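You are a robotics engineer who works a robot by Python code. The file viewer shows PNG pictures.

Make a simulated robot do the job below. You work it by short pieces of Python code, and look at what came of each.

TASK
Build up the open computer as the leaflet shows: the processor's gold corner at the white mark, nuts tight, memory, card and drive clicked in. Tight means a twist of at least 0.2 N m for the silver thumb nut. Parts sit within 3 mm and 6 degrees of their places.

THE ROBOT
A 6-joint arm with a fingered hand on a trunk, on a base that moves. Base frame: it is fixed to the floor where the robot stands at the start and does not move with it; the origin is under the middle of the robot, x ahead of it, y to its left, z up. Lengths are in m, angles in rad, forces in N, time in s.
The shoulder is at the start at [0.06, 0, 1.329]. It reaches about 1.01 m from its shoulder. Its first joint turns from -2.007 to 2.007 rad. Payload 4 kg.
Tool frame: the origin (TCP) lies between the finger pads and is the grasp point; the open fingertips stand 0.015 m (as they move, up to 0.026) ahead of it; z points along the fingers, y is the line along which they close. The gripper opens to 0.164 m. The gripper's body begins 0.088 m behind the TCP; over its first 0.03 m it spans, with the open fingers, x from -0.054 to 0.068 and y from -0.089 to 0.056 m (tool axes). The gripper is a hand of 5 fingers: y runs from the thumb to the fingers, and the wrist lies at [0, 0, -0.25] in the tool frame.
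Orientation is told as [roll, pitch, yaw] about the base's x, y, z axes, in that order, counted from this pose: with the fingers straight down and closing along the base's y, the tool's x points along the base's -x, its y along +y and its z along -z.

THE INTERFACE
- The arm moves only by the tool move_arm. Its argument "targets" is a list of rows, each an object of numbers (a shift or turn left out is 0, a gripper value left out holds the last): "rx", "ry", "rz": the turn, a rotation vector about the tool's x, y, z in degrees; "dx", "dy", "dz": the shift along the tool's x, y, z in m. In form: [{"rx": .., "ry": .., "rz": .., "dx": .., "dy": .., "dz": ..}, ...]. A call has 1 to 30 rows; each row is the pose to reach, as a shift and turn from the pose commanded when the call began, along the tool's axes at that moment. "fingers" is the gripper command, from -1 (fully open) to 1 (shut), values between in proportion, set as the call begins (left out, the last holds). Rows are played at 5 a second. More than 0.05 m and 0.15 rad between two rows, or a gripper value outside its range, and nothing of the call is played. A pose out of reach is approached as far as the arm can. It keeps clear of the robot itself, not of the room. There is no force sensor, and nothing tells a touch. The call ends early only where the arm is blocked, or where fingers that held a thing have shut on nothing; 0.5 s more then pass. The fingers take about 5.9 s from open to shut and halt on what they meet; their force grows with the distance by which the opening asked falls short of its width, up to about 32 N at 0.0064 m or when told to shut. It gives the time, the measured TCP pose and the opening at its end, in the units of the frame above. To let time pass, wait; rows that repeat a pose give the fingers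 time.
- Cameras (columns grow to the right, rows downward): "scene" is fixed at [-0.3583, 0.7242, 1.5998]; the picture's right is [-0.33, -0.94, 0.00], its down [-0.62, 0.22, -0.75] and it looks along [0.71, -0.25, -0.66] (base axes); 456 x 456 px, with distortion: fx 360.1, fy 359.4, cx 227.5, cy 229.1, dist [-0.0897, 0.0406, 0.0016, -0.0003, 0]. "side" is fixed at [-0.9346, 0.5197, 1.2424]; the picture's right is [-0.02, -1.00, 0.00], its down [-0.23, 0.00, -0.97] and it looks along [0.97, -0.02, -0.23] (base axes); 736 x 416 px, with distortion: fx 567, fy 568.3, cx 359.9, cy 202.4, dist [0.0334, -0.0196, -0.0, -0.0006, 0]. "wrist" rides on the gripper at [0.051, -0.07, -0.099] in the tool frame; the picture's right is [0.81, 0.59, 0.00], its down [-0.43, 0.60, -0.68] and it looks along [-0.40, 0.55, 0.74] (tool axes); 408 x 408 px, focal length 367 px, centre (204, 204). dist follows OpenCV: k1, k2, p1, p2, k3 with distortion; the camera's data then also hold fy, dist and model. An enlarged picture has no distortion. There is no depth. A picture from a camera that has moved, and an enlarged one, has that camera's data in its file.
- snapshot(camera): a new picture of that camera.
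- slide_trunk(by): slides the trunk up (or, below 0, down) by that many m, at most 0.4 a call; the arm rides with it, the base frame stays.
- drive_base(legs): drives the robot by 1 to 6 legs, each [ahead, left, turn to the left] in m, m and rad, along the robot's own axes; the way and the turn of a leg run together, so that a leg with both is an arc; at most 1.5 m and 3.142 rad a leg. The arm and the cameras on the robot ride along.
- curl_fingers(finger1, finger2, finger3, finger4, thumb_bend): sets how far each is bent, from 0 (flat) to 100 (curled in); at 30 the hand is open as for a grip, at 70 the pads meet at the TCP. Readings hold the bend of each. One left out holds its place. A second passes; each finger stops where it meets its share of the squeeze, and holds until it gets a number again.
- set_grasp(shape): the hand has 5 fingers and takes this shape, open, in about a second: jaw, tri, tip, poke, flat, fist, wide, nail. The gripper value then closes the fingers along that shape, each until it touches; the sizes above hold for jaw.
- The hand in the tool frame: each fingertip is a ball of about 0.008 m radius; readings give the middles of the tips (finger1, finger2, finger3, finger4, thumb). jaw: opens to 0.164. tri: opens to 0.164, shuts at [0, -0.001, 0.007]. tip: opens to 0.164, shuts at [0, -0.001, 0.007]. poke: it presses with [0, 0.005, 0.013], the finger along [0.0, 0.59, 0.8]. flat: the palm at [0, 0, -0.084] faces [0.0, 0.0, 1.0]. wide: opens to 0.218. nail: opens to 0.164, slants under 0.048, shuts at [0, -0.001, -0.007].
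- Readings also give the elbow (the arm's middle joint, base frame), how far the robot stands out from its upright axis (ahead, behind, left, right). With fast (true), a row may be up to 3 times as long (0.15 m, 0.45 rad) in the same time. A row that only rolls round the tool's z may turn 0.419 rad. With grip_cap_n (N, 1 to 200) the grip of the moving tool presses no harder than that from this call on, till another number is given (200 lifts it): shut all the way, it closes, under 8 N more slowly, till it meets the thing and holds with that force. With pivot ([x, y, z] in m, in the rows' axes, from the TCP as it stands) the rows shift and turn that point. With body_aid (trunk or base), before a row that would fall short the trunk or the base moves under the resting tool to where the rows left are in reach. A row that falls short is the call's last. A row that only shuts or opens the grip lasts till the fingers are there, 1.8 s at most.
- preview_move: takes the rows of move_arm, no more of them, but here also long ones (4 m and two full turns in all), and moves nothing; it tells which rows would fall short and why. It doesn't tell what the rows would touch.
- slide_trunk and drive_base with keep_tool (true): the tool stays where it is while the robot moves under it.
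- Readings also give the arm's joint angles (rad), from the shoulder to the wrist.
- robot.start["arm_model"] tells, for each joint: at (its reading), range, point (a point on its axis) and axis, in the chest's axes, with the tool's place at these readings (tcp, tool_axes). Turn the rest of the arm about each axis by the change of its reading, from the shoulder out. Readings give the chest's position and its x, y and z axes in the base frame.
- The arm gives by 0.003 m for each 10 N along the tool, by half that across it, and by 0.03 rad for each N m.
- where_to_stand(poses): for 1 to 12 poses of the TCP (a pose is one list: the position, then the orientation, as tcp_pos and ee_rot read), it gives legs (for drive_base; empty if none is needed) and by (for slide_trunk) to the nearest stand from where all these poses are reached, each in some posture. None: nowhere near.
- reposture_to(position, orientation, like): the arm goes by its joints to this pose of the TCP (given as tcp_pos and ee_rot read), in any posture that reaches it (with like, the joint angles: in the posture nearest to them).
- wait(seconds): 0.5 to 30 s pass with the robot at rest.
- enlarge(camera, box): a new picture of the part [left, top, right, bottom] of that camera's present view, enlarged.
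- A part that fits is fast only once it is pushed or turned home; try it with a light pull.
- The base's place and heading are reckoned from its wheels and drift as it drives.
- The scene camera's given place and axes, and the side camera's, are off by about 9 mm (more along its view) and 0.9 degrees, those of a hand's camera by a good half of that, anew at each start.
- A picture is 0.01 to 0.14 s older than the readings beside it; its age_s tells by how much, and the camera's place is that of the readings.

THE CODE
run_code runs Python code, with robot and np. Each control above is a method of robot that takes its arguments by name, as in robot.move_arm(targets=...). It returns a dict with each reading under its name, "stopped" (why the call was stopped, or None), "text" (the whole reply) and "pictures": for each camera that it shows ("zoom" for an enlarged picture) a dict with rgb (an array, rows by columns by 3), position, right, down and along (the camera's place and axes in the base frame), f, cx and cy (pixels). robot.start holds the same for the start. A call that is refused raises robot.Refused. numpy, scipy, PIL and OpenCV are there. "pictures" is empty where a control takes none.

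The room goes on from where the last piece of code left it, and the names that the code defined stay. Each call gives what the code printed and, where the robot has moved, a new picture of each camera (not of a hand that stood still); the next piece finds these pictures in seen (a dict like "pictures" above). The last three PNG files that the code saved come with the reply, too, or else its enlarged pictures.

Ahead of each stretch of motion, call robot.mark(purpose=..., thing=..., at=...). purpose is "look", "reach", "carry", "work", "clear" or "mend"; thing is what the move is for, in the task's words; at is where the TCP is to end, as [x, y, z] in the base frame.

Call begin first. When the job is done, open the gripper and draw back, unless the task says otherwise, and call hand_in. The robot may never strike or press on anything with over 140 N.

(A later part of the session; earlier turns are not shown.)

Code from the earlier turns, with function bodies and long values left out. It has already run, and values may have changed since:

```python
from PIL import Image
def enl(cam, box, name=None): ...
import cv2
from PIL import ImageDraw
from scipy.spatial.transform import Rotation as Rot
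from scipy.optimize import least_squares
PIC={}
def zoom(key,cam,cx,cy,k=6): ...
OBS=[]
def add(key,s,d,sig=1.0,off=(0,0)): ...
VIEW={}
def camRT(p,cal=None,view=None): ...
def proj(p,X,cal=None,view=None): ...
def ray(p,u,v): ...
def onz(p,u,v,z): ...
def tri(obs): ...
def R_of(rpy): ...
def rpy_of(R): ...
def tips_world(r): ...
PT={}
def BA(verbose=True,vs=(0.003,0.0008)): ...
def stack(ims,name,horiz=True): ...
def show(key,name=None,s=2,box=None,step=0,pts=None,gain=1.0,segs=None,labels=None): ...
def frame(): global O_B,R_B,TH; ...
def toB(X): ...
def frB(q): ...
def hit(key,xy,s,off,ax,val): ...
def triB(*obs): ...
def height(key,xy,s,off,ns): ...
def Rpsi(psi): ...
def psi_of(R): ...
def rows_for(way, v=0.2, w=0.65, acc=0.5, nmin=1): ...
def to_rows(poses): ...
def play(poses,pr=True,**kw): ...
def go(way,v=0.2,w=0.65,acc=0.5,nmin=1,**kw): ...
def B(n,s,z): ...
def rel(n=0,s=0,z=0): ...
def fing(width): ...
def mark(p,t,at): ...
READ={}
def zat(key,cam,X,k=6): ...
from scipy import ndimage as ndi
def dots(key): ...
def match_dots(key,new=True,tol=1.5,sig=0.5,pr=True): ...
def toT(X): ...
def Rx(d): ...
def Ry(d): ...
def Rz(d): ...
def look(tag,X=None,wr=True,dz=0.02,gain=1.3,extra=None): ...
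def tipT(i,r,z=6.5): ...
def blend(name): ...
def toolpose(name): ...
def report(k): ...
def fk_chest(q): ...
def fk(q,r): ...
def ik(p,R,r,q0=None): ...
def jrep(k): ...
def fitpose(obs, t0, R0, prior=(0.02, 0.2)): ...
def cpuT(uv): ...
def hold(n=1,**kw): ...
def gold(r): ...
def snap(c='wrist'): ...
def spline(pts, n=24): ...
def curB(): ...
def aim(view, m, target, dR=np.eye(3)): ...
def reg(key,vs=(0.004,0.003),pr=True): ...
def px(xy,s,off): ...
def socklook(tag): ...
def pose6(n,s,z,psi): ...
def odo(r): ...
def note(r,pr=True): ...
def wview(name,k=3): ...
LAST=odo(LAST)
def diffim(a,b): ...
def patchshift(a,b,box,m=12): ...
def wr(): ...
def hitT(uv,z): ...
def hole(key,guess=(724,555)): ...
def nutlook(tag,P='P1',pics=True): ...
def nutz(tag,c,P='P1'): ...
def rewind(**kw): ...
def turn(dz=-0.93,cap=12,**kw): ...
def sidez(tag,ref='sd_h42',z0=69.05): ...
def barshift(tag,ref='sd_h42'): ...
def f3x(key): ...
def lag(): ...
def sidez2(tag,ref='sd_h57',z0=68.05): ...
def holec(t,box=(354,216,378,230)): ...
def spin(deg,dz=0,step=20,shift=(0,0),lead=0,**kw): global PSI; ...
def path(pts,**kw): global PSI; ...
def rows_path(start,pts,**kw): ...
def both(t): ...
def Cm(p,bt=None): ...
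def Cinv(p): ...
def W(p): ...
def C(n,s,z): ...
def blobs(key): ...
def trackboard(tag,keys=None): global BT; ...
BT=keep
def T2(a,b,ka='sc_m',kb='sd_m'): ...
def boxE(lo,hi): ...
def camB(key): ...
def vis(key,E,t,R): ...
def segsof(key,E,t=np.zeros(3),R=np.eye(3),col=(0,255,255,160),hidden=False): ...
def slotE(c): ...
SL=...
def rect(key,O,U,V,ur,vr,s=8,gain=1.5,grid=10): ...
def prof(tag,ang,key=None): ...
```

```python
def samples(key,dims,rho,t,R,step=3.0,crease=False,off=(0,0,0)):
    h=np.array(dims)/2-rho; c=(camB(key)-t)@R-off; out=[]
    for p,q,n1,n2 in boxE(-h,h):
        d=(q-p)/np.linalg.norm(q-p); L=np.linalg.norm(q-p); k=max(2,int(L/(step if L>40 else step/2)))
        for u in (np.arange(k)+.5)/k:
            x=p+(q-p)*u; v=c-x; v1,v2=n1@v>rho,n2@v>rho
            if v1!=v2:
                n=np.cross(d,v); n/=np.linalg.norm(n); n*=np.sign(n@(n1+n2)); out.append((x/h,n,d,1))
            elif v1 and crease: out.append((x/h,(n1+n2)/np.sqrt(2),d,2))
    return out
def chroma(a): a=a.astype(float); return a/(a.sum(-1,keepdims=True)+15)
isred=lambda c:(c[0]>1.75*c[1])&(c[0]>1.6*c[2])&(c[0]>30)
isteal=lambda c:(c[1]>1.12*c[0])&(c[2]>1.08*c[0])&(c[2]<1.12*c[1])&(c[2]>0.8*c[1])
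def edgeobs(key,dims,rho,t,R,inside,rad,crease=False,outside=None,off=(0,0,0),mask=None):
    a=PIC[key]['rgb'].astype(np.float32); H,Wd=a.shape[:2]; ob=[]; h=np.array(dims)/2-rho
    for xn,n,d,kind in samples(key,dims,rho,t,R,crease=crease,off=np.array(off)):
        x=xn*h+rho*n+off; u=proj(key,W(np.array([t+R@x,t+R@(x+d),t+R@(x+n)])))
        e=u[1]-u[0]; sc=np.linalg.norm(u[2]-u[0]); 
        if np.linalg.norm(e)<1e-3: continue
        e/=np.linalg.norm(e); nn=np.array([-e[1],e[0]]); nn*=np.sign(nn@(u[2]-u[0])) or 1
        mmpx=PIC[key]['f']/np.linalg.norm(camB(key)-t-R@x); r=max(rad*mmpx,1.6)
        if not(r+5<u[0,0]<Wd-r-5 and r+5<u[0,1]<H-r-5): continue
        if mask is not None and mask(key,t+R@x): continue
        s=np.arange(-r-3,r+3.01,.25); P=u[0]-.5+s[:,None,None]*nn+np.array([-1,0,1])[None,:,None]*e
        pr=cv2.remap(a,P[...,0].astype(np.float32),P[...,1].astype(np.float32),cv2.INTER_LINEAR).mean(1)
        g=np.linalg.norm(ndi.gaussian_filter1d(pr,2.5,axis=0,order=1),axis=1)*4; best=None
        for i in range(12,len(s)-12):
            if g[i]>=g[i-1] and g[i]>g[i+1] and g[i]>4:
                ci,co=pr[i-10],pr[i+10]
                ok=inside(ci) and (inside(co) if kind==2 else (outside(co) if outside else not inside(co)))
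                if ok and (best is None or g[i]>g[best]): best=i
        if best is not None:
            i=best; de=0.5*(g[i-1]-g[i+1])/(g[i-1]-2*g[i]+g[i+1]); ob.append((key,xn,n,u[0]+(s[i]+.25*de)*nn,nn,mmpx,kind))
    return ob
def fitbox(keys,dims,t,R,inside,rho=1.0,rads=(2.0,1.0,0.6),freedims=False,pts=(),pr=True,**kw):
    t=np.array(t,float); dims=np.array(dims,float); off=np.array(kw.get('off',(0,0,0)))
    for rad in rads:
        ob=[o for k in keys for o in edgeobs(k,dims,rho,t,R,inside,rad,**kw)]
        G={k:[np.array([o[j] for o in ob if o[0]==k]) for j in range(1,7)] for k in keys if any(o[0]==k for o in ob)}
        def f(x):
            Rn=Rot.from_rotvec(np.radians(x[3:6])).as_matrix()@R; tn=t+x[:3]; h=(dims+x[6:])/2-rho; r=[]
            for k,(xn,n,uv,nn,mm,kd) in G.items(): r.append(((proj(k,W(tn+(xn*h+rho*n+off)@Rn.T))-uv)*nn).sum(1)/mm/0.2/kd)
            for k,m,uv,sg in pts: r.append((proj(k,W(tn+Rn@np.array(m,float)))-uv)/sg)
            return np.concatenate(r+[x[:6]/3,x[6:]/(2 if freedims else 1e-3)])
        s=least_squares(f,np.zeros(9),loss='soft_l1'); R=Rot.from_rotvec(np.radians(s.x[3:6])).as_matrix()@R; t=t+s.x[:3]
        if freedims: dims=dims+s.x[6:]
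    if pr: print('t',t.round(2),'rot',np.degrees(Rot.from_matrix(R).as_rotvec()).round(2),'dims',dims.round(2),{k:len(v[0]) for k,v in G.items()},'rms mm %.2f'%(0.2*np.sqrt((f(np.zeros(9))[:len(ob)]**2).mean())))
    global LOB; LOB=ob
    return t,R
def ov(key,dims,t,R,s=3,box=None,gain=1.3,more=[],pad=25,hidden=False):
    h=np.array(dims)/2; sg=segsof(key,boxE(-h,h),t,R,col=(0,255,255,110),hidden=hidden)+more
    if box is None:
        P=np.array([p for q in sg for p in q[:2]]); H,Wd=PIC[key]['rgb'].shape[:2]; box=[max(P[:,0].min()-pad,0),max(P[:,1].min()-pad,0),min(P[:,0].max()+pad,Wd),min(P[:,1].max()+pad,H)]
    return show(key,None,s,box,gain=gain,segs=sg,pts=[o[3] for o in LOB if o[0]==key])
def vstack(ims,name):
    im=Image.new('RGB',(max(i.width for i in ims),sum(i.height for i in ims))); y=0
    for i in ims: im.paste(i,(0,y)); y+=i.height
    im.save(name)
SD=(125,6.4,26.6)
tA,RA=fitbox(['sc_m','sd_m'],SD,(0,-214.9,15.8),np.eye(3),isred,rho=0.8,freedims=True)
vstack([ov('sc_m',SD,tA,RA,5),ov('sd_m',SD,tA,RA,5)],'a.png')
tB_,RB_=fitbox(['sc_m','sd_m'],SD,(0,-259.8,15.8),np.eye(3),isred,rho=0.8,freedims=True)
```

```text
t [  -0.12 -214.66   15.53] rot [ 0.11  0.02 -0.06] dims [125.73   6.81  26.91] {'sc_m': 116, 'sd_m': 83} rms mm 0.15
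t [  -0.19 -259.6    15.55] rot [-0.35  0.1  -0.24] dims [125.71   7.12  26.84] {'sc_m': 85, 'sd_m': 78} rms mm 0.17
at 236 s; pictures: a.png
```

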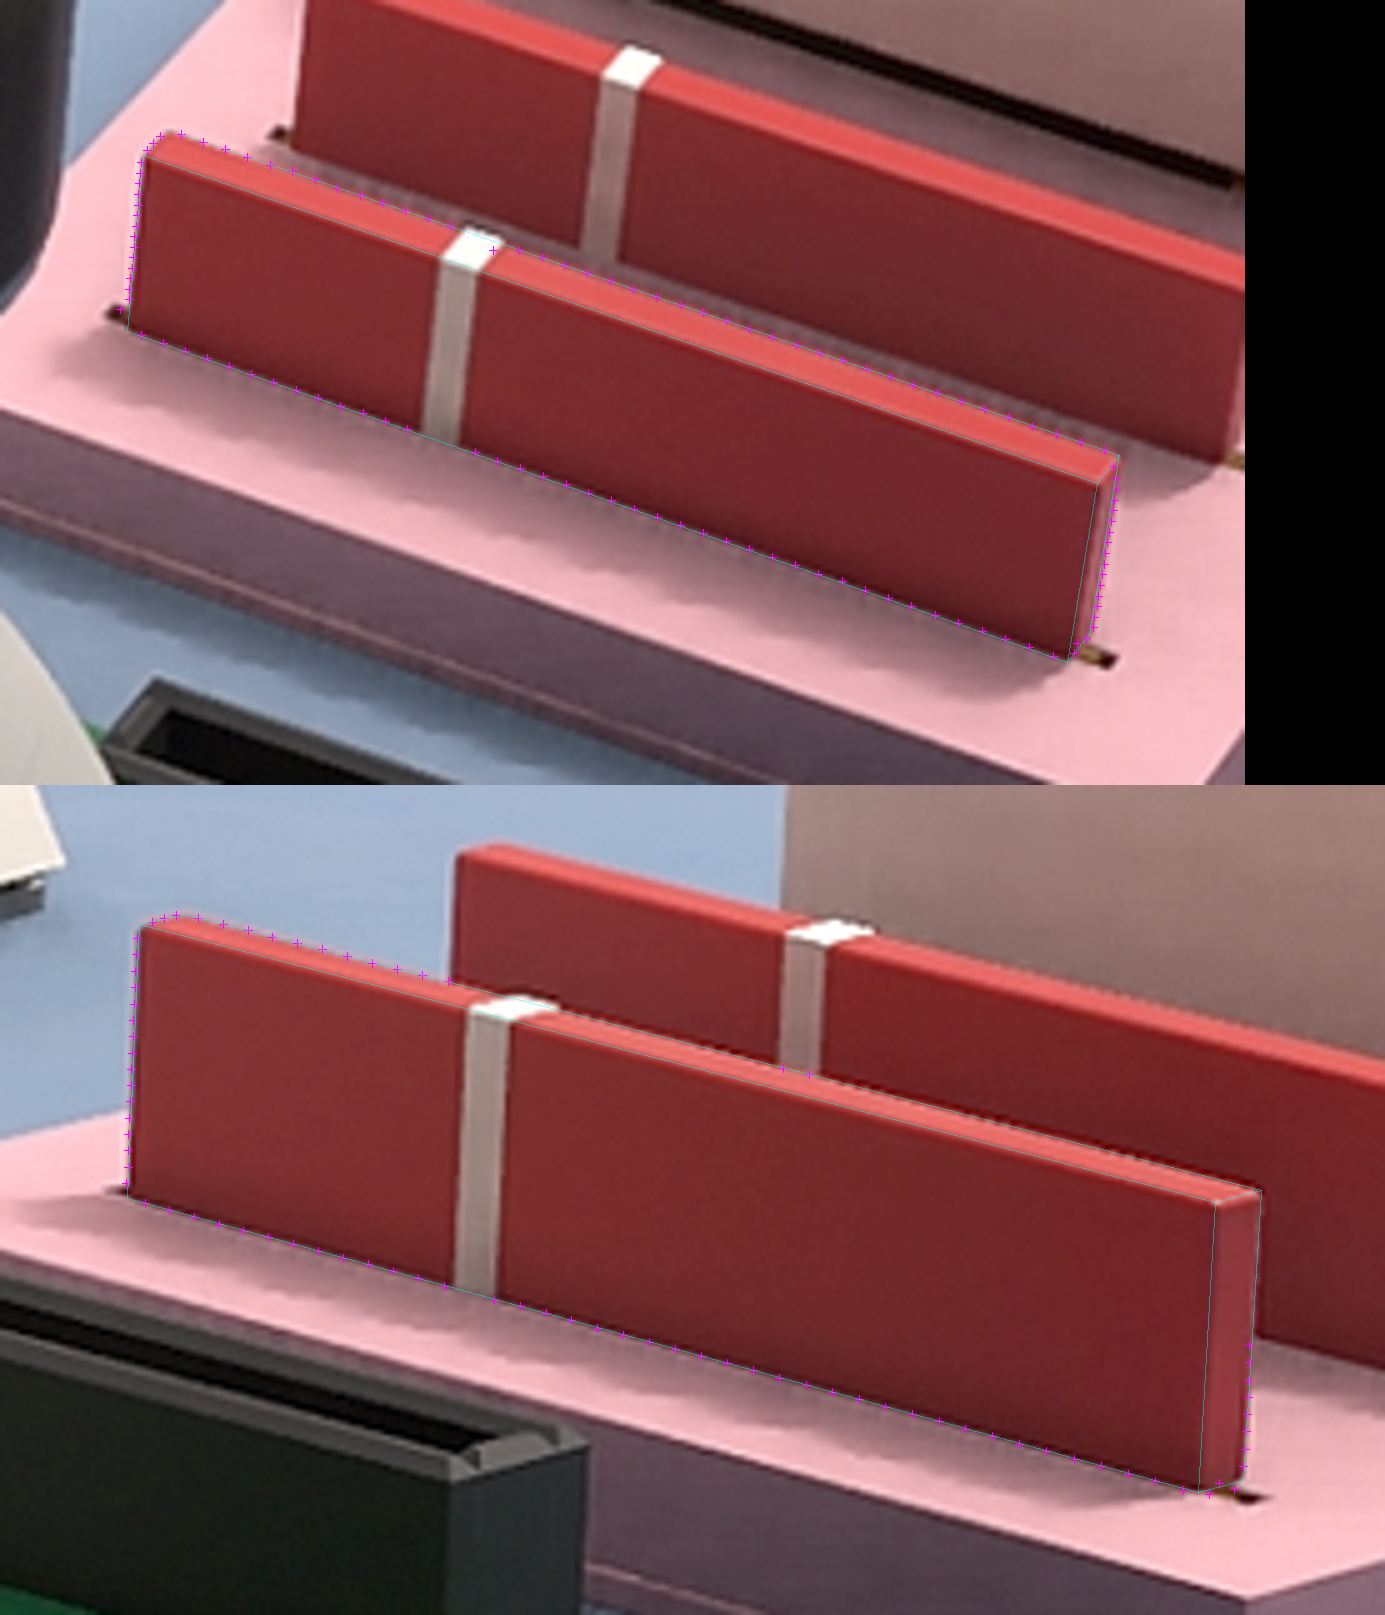

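```python
SD=(125.8,7.0,27.0)
c0=curB()
go([(B(c0[0]-2,c0[1]-1,100),None)],v=0.08,acc=0.3)
mark('reach','memory',B(-0.2,-259.7,27.5))
note(robot.set_grasp(shape='tri'))
path([(-0.2,-258.2,112,-90),(-0.2,-258.2,52,-90)],v=0.085,acc=0.5,fingers=fing(0.017))
print(LAST['fingertips'])
look('71',B(0,-255,35),extra=np.array([B(0,-259.7,29)]))
```

```text
t 236.9 stop None | tcpB [-30.409 105.877 100.169] psi -79.0 tilt [-0.091 -0.134] | meas-cmd [0.191 0.477 0.169] | w 0.0492 bend [58.0, 58.0, 58.0, 58.0, 58.0] q7 1.227
t 237.8 stop None | tcpB [-30.361 106.095  99.869] psi -79.0 tilt [-0.091 -0.134] | meas-cmd [ 0.239  0.695 -0.131] | w 0.1564 bend [15.0, 30.0, 30.0, 14.0, 32.0] q7 1.227
t 244.3 stop None | tcpB [  -0.177 -258.219   52.969] psi -89.7 tilt [-0.116  0.286] | meas-cmd [ 0.023 -0.019  0.969] | w 0.0161 bend [0.0, 66.0, 66.0, 0.0, 66.0] q7 0.707
[[0.1102, -0.0362, -0.0084], [0.0088, 0.0133, 0.0069], [-0.0084, 0.013, 0.0067], [-0.1127, -0.0368, -0.0105], [-0.0002, -0.0159, 0.0068]]
at 244 s; pictures: scene, wrist, side, a.png, b.png, c.png
```

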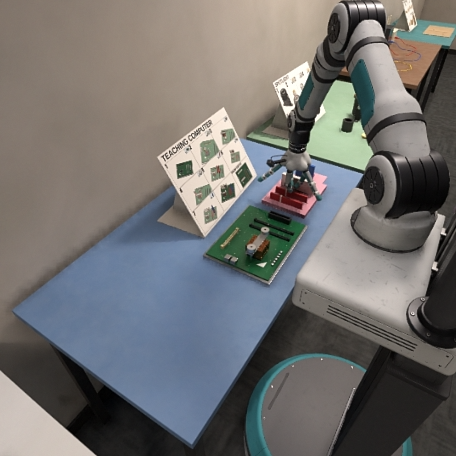

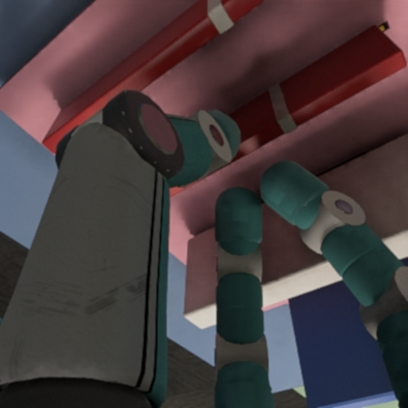

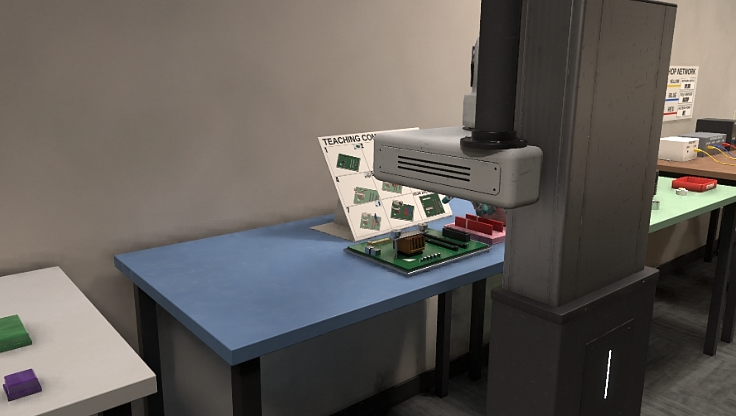

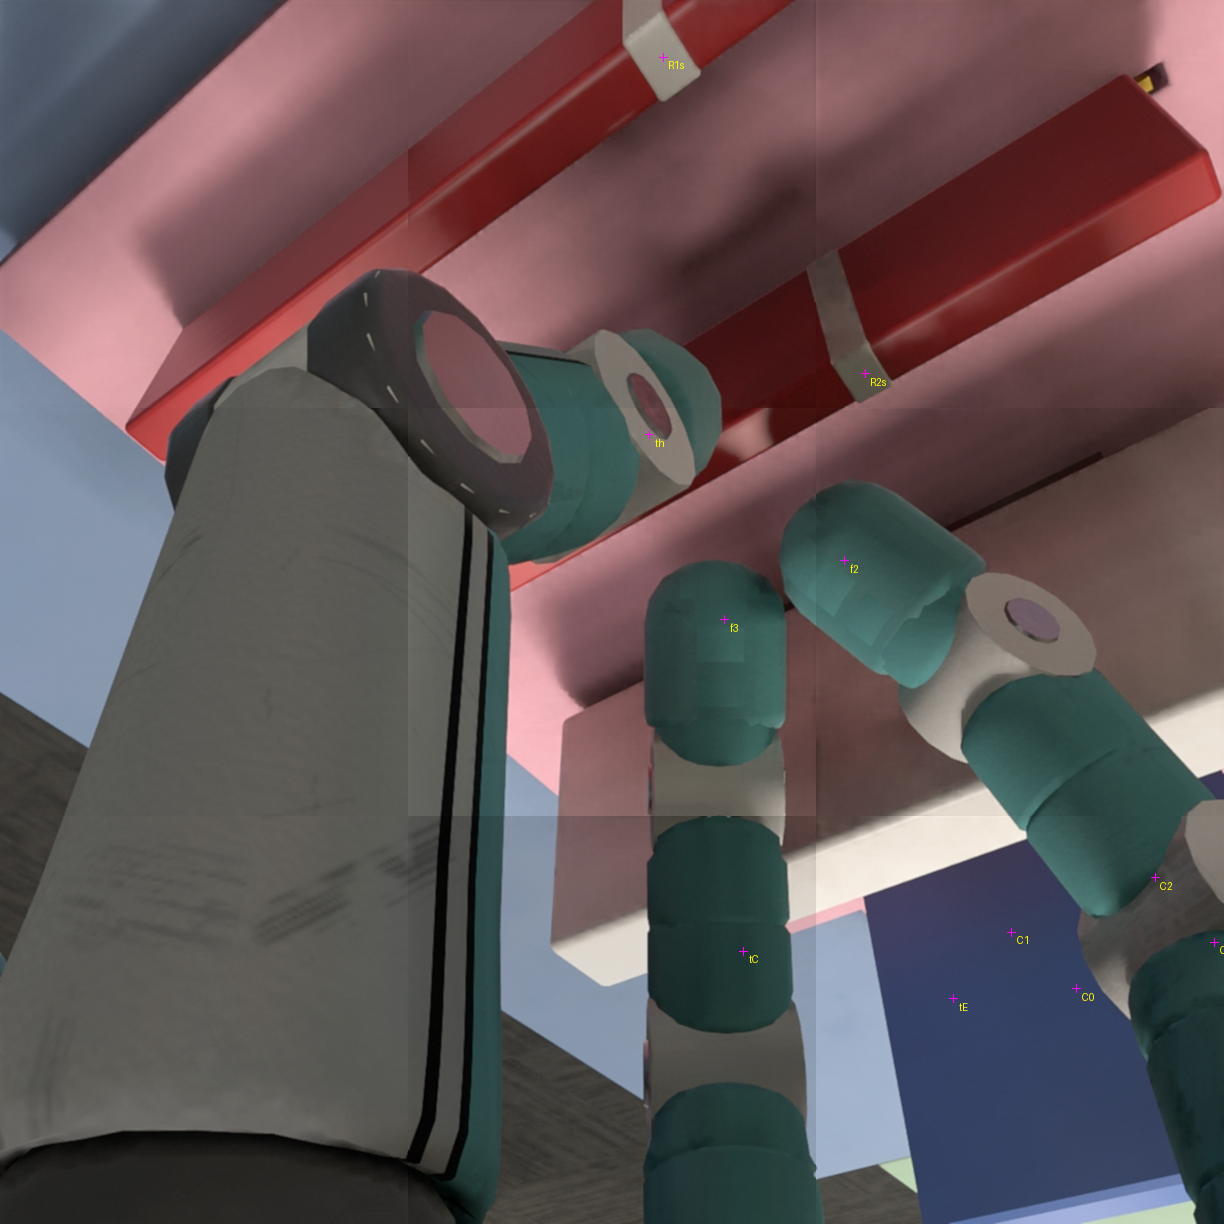

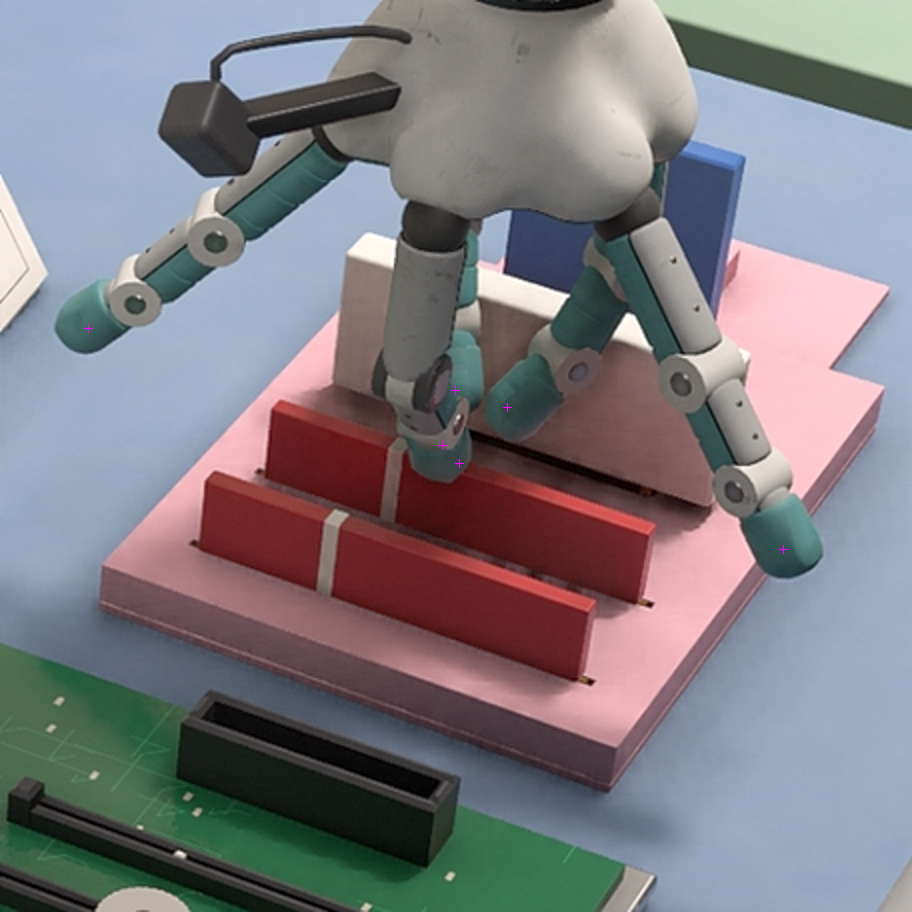

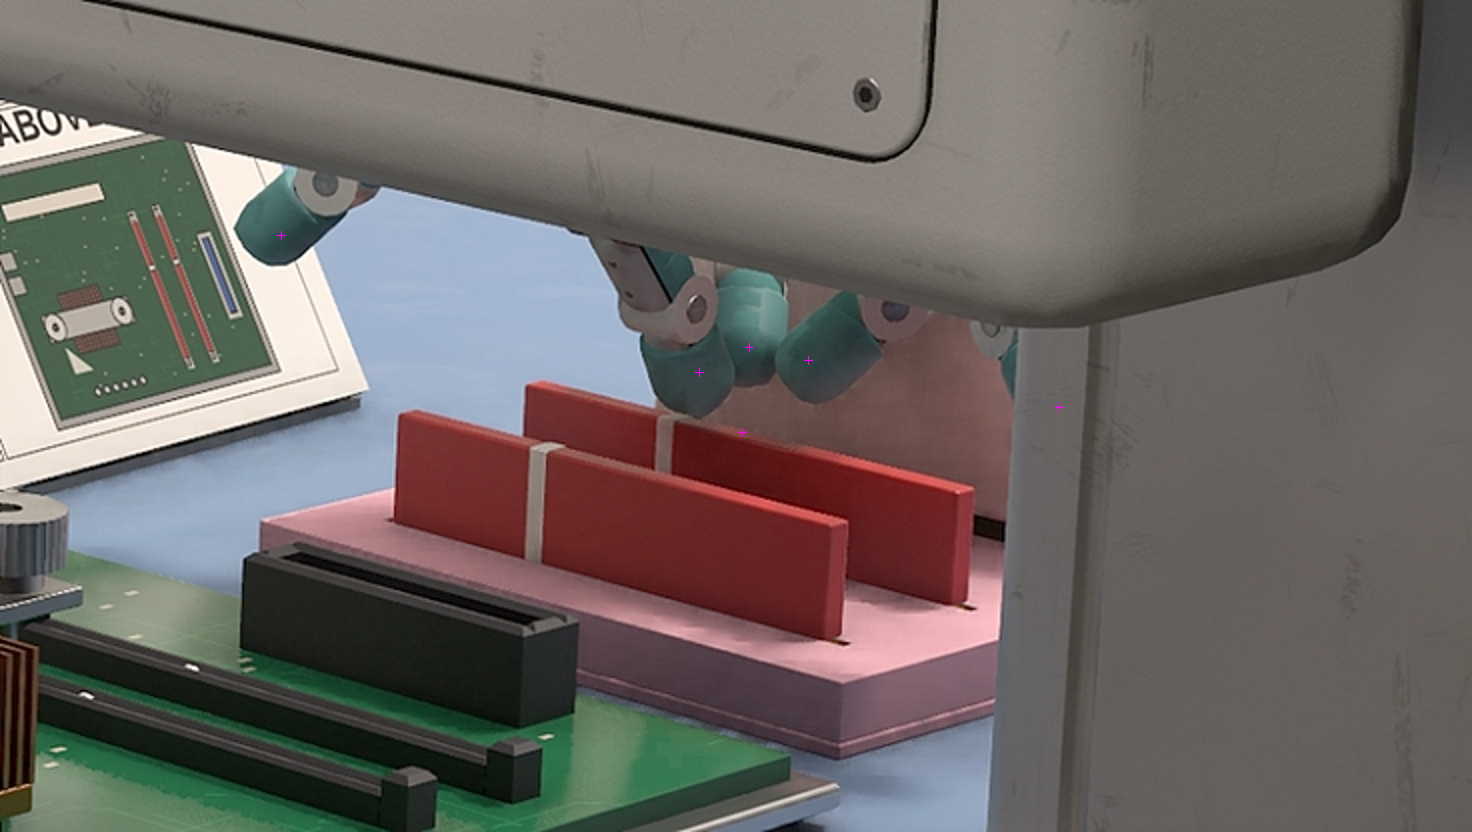

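```python
isredw=lambda c:(c[0]>1.95*c[1])&(c[0]>1.9*c[2])&(c[0]>30)
def regedges(key,parts,inside,rho=0.8,rads=(2.5,1.0,0.6),vs=(0.004,0.003)):
    v=PIC[key]['view']
    for rad in rads:
        X=[];UV=[];NN=[]
        for dims,t,R in parts:
            for k,xn,n,uv,nn,mm,kd in edgeobs(key,dims,rho,t,R,inside,rad):
                X.append(t+R@(xn*(np.array(dims)/2-rho)+rho*n)); UV.append(uv); NN.append(nn)
        X,UV,NN=W(np.array(X)),np.array(UV),np.array(NN)
        f=lambda x: np.concatenate([((proj(key,X,None,{v:x})-UV)*NN).sum(1)/3,x[:3]/vs[0],x[3:]/vs[1]])
        s=least_squares(f,np.zeros(6),x_scale=1e-3,loss='soft_l1',f_scale=0.5); VIEW[v]=s.x
    print(len(X),'edge pts rms px %.2f'%(3*np.sqrt((s.fun[:-6]**2).mean()))); report(key)
I3=np.eye(3); tA=np.array([-0.1,-214.7,15.55]); tB_=np.array([-0.15,-259.7,15.55])
regedges('w71',[(SD,tA,I3),(SD,tB_,I3)],isredw)
LOB=[]; h=np.array(SD)/2
show('w71','a.png',1,segs=segsof('w71',boxE(-h,h),tA)+segsof('w71',boxE(-h,h),tB_)+segsof('w71',boxE((-65.5,-321.5,8.5),(64.5,-307,58))))
print(hit('w71',(1150,85),1,(0,0),2,1.7),hit('w71',(1140,72),1,(0,0),2,1.7),hit('w71',(1161,62),1,(0,0),2,1.7),hit('w71',(1170,84),1,(0,0),2,1.7))
```

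```text
105 edge pts rms px 0.54
w71 true [  -0.464 -257.651   52.564] psi -89.65 tilt [-0.091  0.392] | true-cmd [-0.264  0.549  0.564] rot [0.393 0.089 0.345] | true-read [-0.287  0.569 -0.405]
[  64.811 -260.078    1.7  ] [  64.274 -257.8      1.7  ] [  66.785 -258.144    1.7  ] [  66.909 -261.42     1.7  ]
at 244 s; pictures: a.png
```

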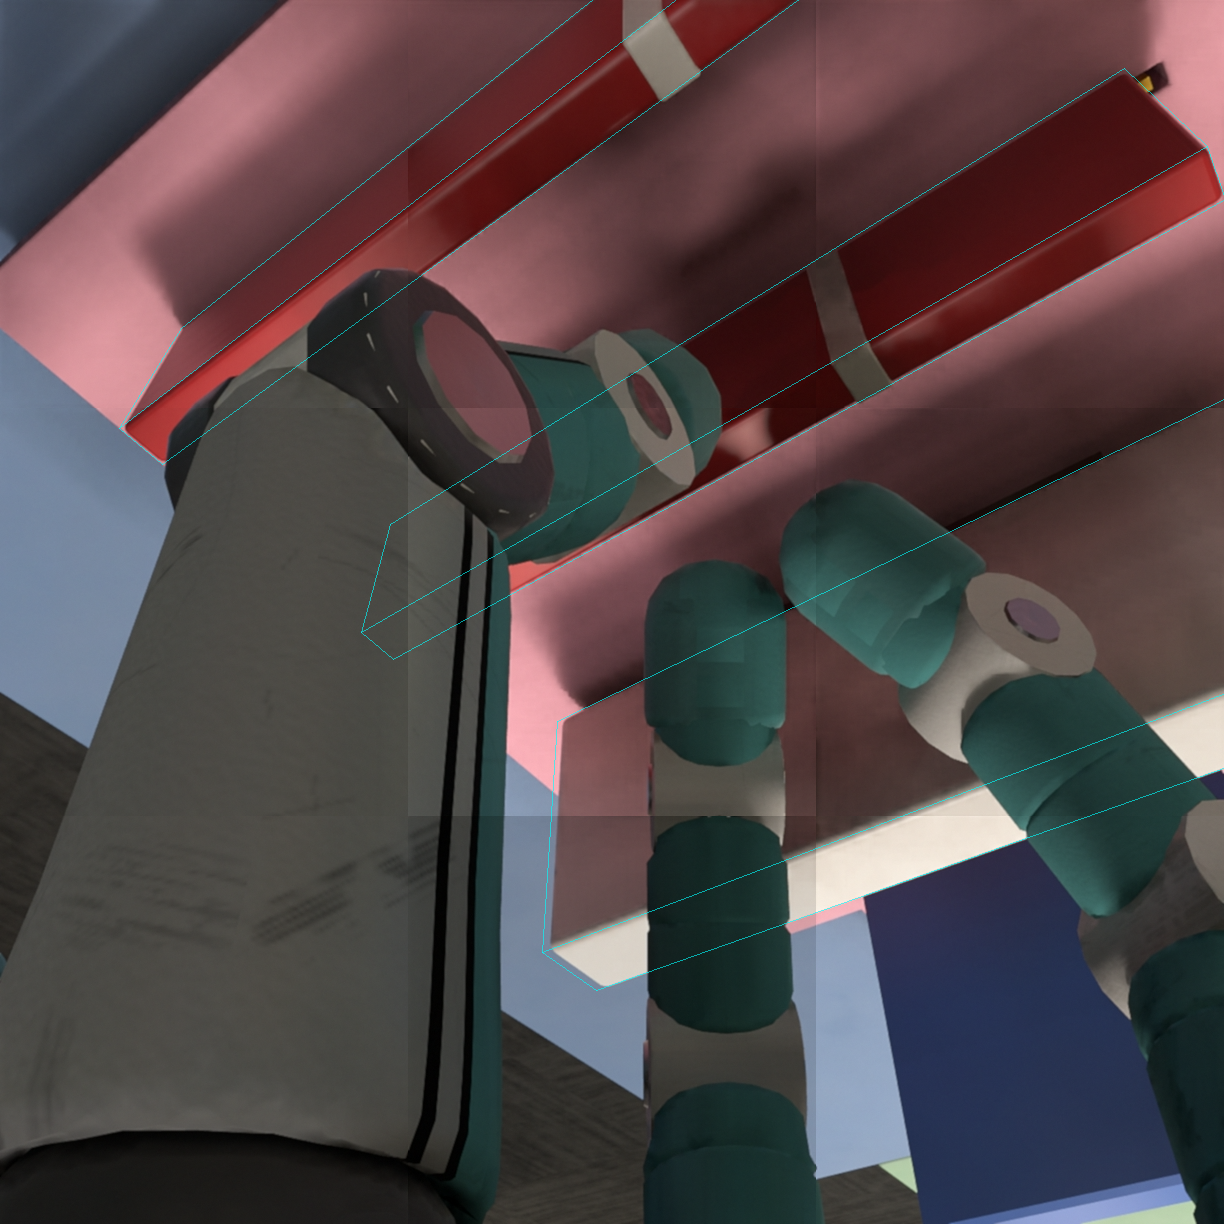

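```python
go([(rel(0.3,-2.5,-7),None),(rel(0.3,-2.6,-24.3),None)],v=0.04,acc=0.3)
hold(1,fingers=1,grip_cap_n=15)
print(LAST['fingertips'])
def views(tag,X,k=6):
    wview('w'+tag); zat('sc_h'+tag,'scene',W(X),k); zat('sd_h'+tag,'side',W(X),k)
views('72',(0,-240,25))
regedges('w72',[(SD,tA,I3)],isredw)
t,R=fitbox(['sc_h72','sd_h72'],SD,tB_,I3,isred,rho=0.8)
t2,R2=fitbox(['w72'],SD,t,R,isredw,rho=0.8)
ov('w72',SD,t2,R2,0.9,[0,0,1224,1224]).save('a.png')
stack([show('sc_h72',None,2,gain=1.3),show('sd_h72',None,2,[150,0,600,416],gain=1.3)],'b.png')
```

```text
t 245.8 stop None | tcpB [  -1.306 -261.544   27.869] psi -89.7 tilt [-0.116  0.286] | meas-cmd [-1.406 -0.744  0.169] | w 0.0161 bend [0.0, 66.0, 66.0, 0.0, 66.0] q7 0.702
t 247.1 stop None | tcpB [  -0.962 -261.436   27.469] psi -89.7 tilt [-0.116  0.286] | meas-cmd [-1.062 -0.636 -0.231] | w 0.0048 bend [14.0, 69.0, 69.0, 13.0, 69.0] q7 0.702
[[0.1034, -0.0344, -0.0032], [0.0064, 0.0091, 0.0056], [-0.0061, 0.0083, 0.0065], [-0.1053, -0.0344, -0.0035], [0.0, -0.009, 0.0062]]
60 edge pts rms px 0.31
w72 true [  -0.438 -260.281   27.742] psi -89.67 tilt [-0.128  0.245] | true-cmd [-0.538  0.519  0.042] rot [0.245 0.127 0.326] | true-read [0.524 1.155 0.273]
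t [  -0.28 -259.82   16.26] rot [ 0.11 -0.01  0.37] dims [125.8   7.   27. ] {'sc_h72': 88, 'sd_h72': 65} rms mm 0.22
t [   0.35 -260.14   16.29] rot [-0.46  0.25  0.49] dims [125.8   7.   27. ] {'w72': 41} rms mm 0.03
at 247 s; pictures: scene, wrist, side, a.png, b.png
```

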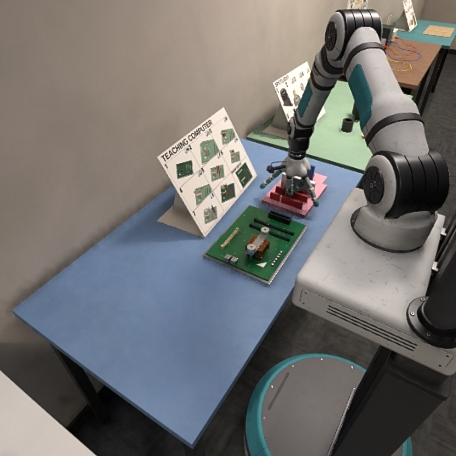

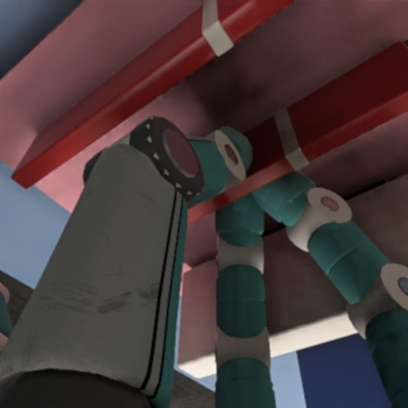

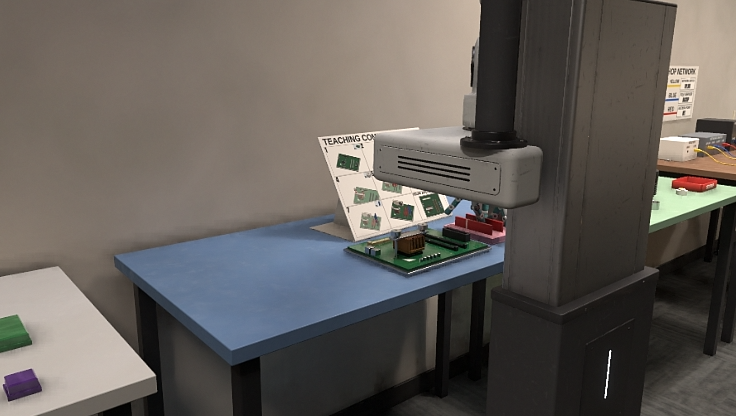

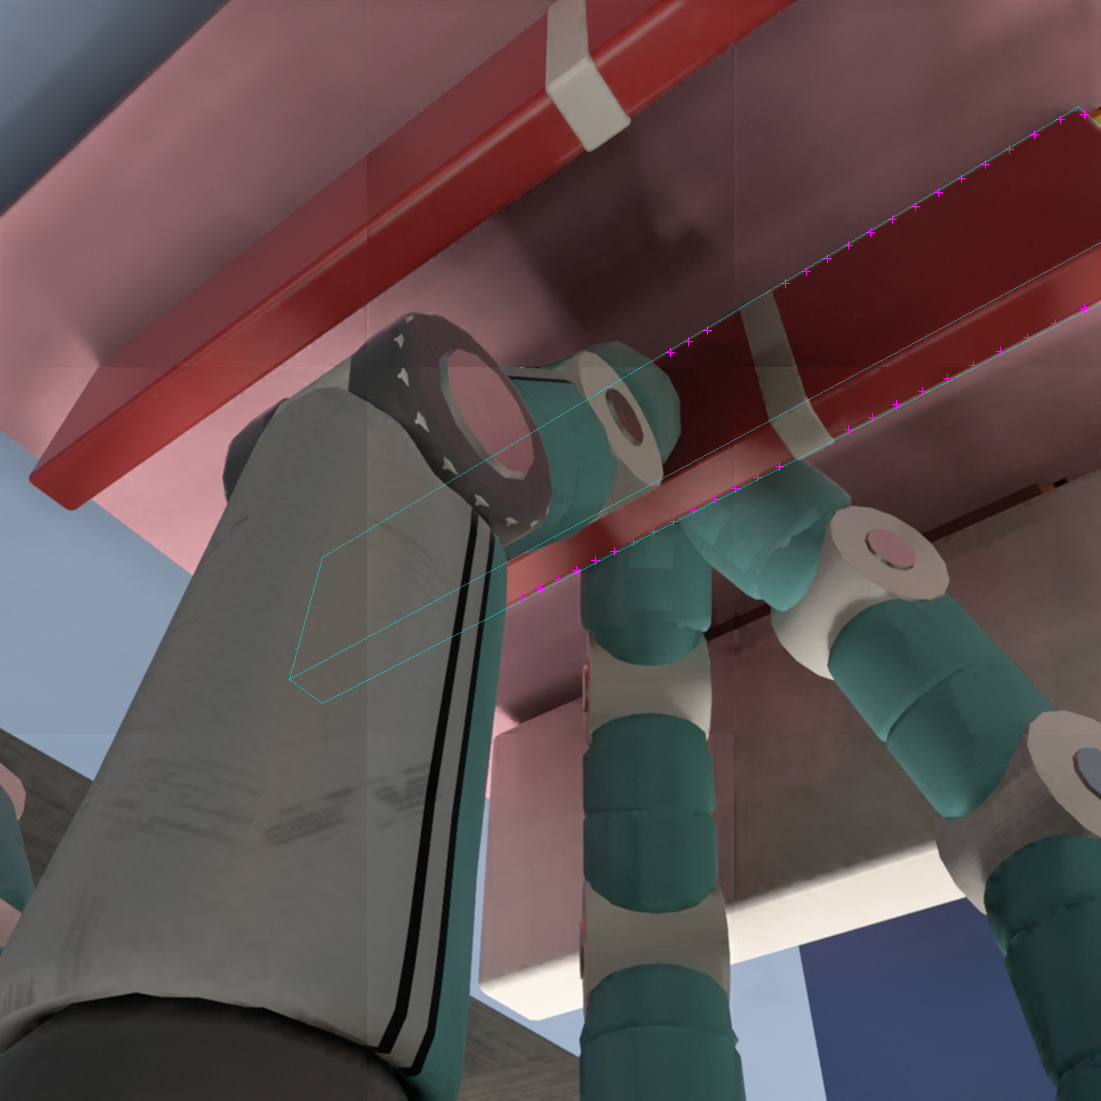

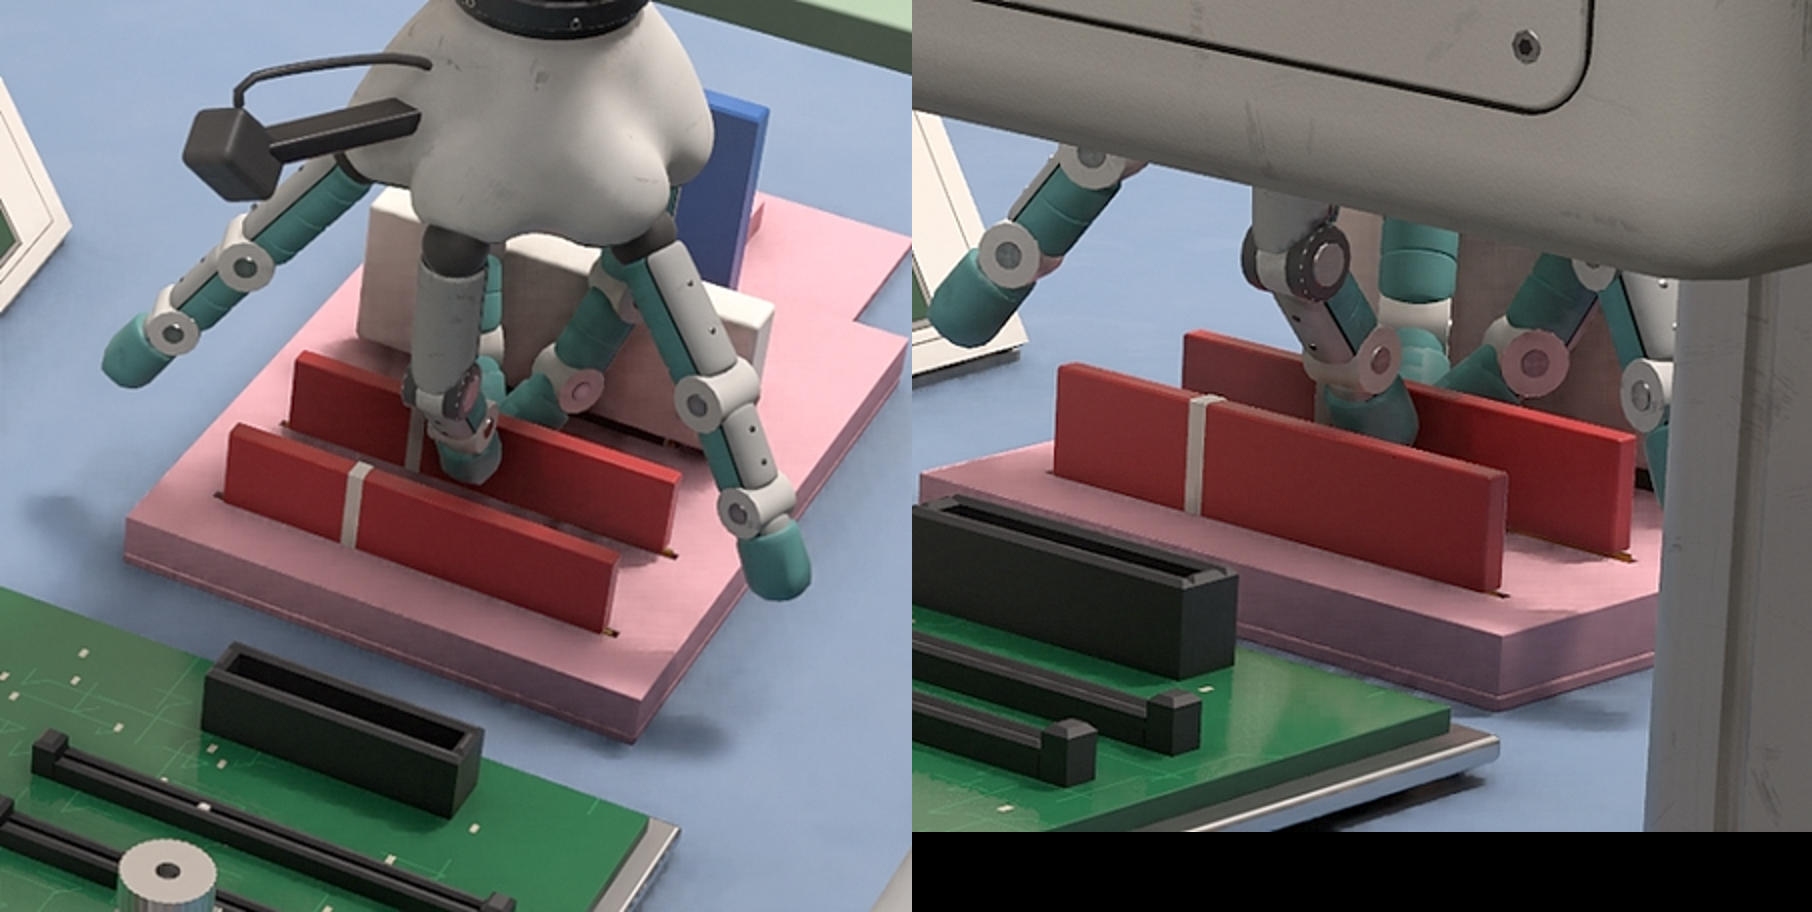

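```python
g=Cm([-19.5,-73.2,0]); print(g)
mark('carry','memory',B(g[0],g[1],33))
c0=curB()
path([(c0[0],c0[1],84,-90),(g[0]+0.3,g[1]-0.8,80,-89.2),(g[0]+0.3,g[1]-0.8,49,-89.2)],v=0.1,acc=0.6,fingers=1,grip_cap_n=25)
print(LAST['fingertips'])
def regw(tag):
    match_dots('w'+tag,new=False,tol=2,pr=False)
    if len([o for o in OBS if o[0]=='w'+tag and o[1] in PT])>=2: reg('w'+tag)
    else: print('no dots')
def tp(tag):
    t,R=toolpose('w'+tag); return toB(t)*1000,R_B.T@R
views('73',(g[0],g[1],25)); regw('73')
t0=tp('73')[0]+[0.2,0.4,-11.5]
t,R=fitbox(['sc_h73','sd_h73'],SD,t0,Rz(1.1),isred,rho=0.8)
t,R=fitbox(['w73','sc_h73','sd_h73'],SD,t,R,isred,rho=0.8)
def inC(t,R): return Cinv(t).round(2),np.degrees(Rot.from_matrix(Rz(-BT[2])@R).as_rotvec()).round(2)
print(inC(t,R))
ov('w73',SD,t,R,0.9,[0,0,1224,1224]).save('a.png')
show('sc_h73','b.png',3,gain=1.4); show('sd_h73','c.png',3.5,[150,50,600,370],gain=1.5)
```

```text
[-20.978 -74.969   0.   ]
t 250.9 stop None | tcpB [-19.366 -73.738  50.069] psi -89.3 tilt [-0.23   0.054] | meas-cmd [1.312 2.032 1.069] | w 0.0047 bend [17.0, 69.0, 69.0, 27.0, 69.0] q7 0.96
[[0.1, -0.0317, -0.0001], [0.0056, 0.0079, 0.0059], [-0.006, 0.0084, 0.0062], [-0.0893, -0.0288, 0.0048], [0.0005, -0.0077, 0.0048]]
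no dots
t [-18.8  -74.73  38.3 ] rot [-0.42  1.04 -0.48] dims [125.8   7.   27. ] {'sc_h73': 104, 'sd_h73': 68} rms mm 0.31
t [-19.6  -74.69  38.38] rot [-0.04  0.35  0.48] dims [125.8   7.   27. ] {'w73': 43, 'sc_h73': 97, 'sd_h73': 64} rms mm 0.25
(array([-18.12, -72.95,  38.38]), array([-0.03,  0.35, -0.6 ]))
at 251 s; pictures: scene, wrist, side, a.png, b.png, c.png
```

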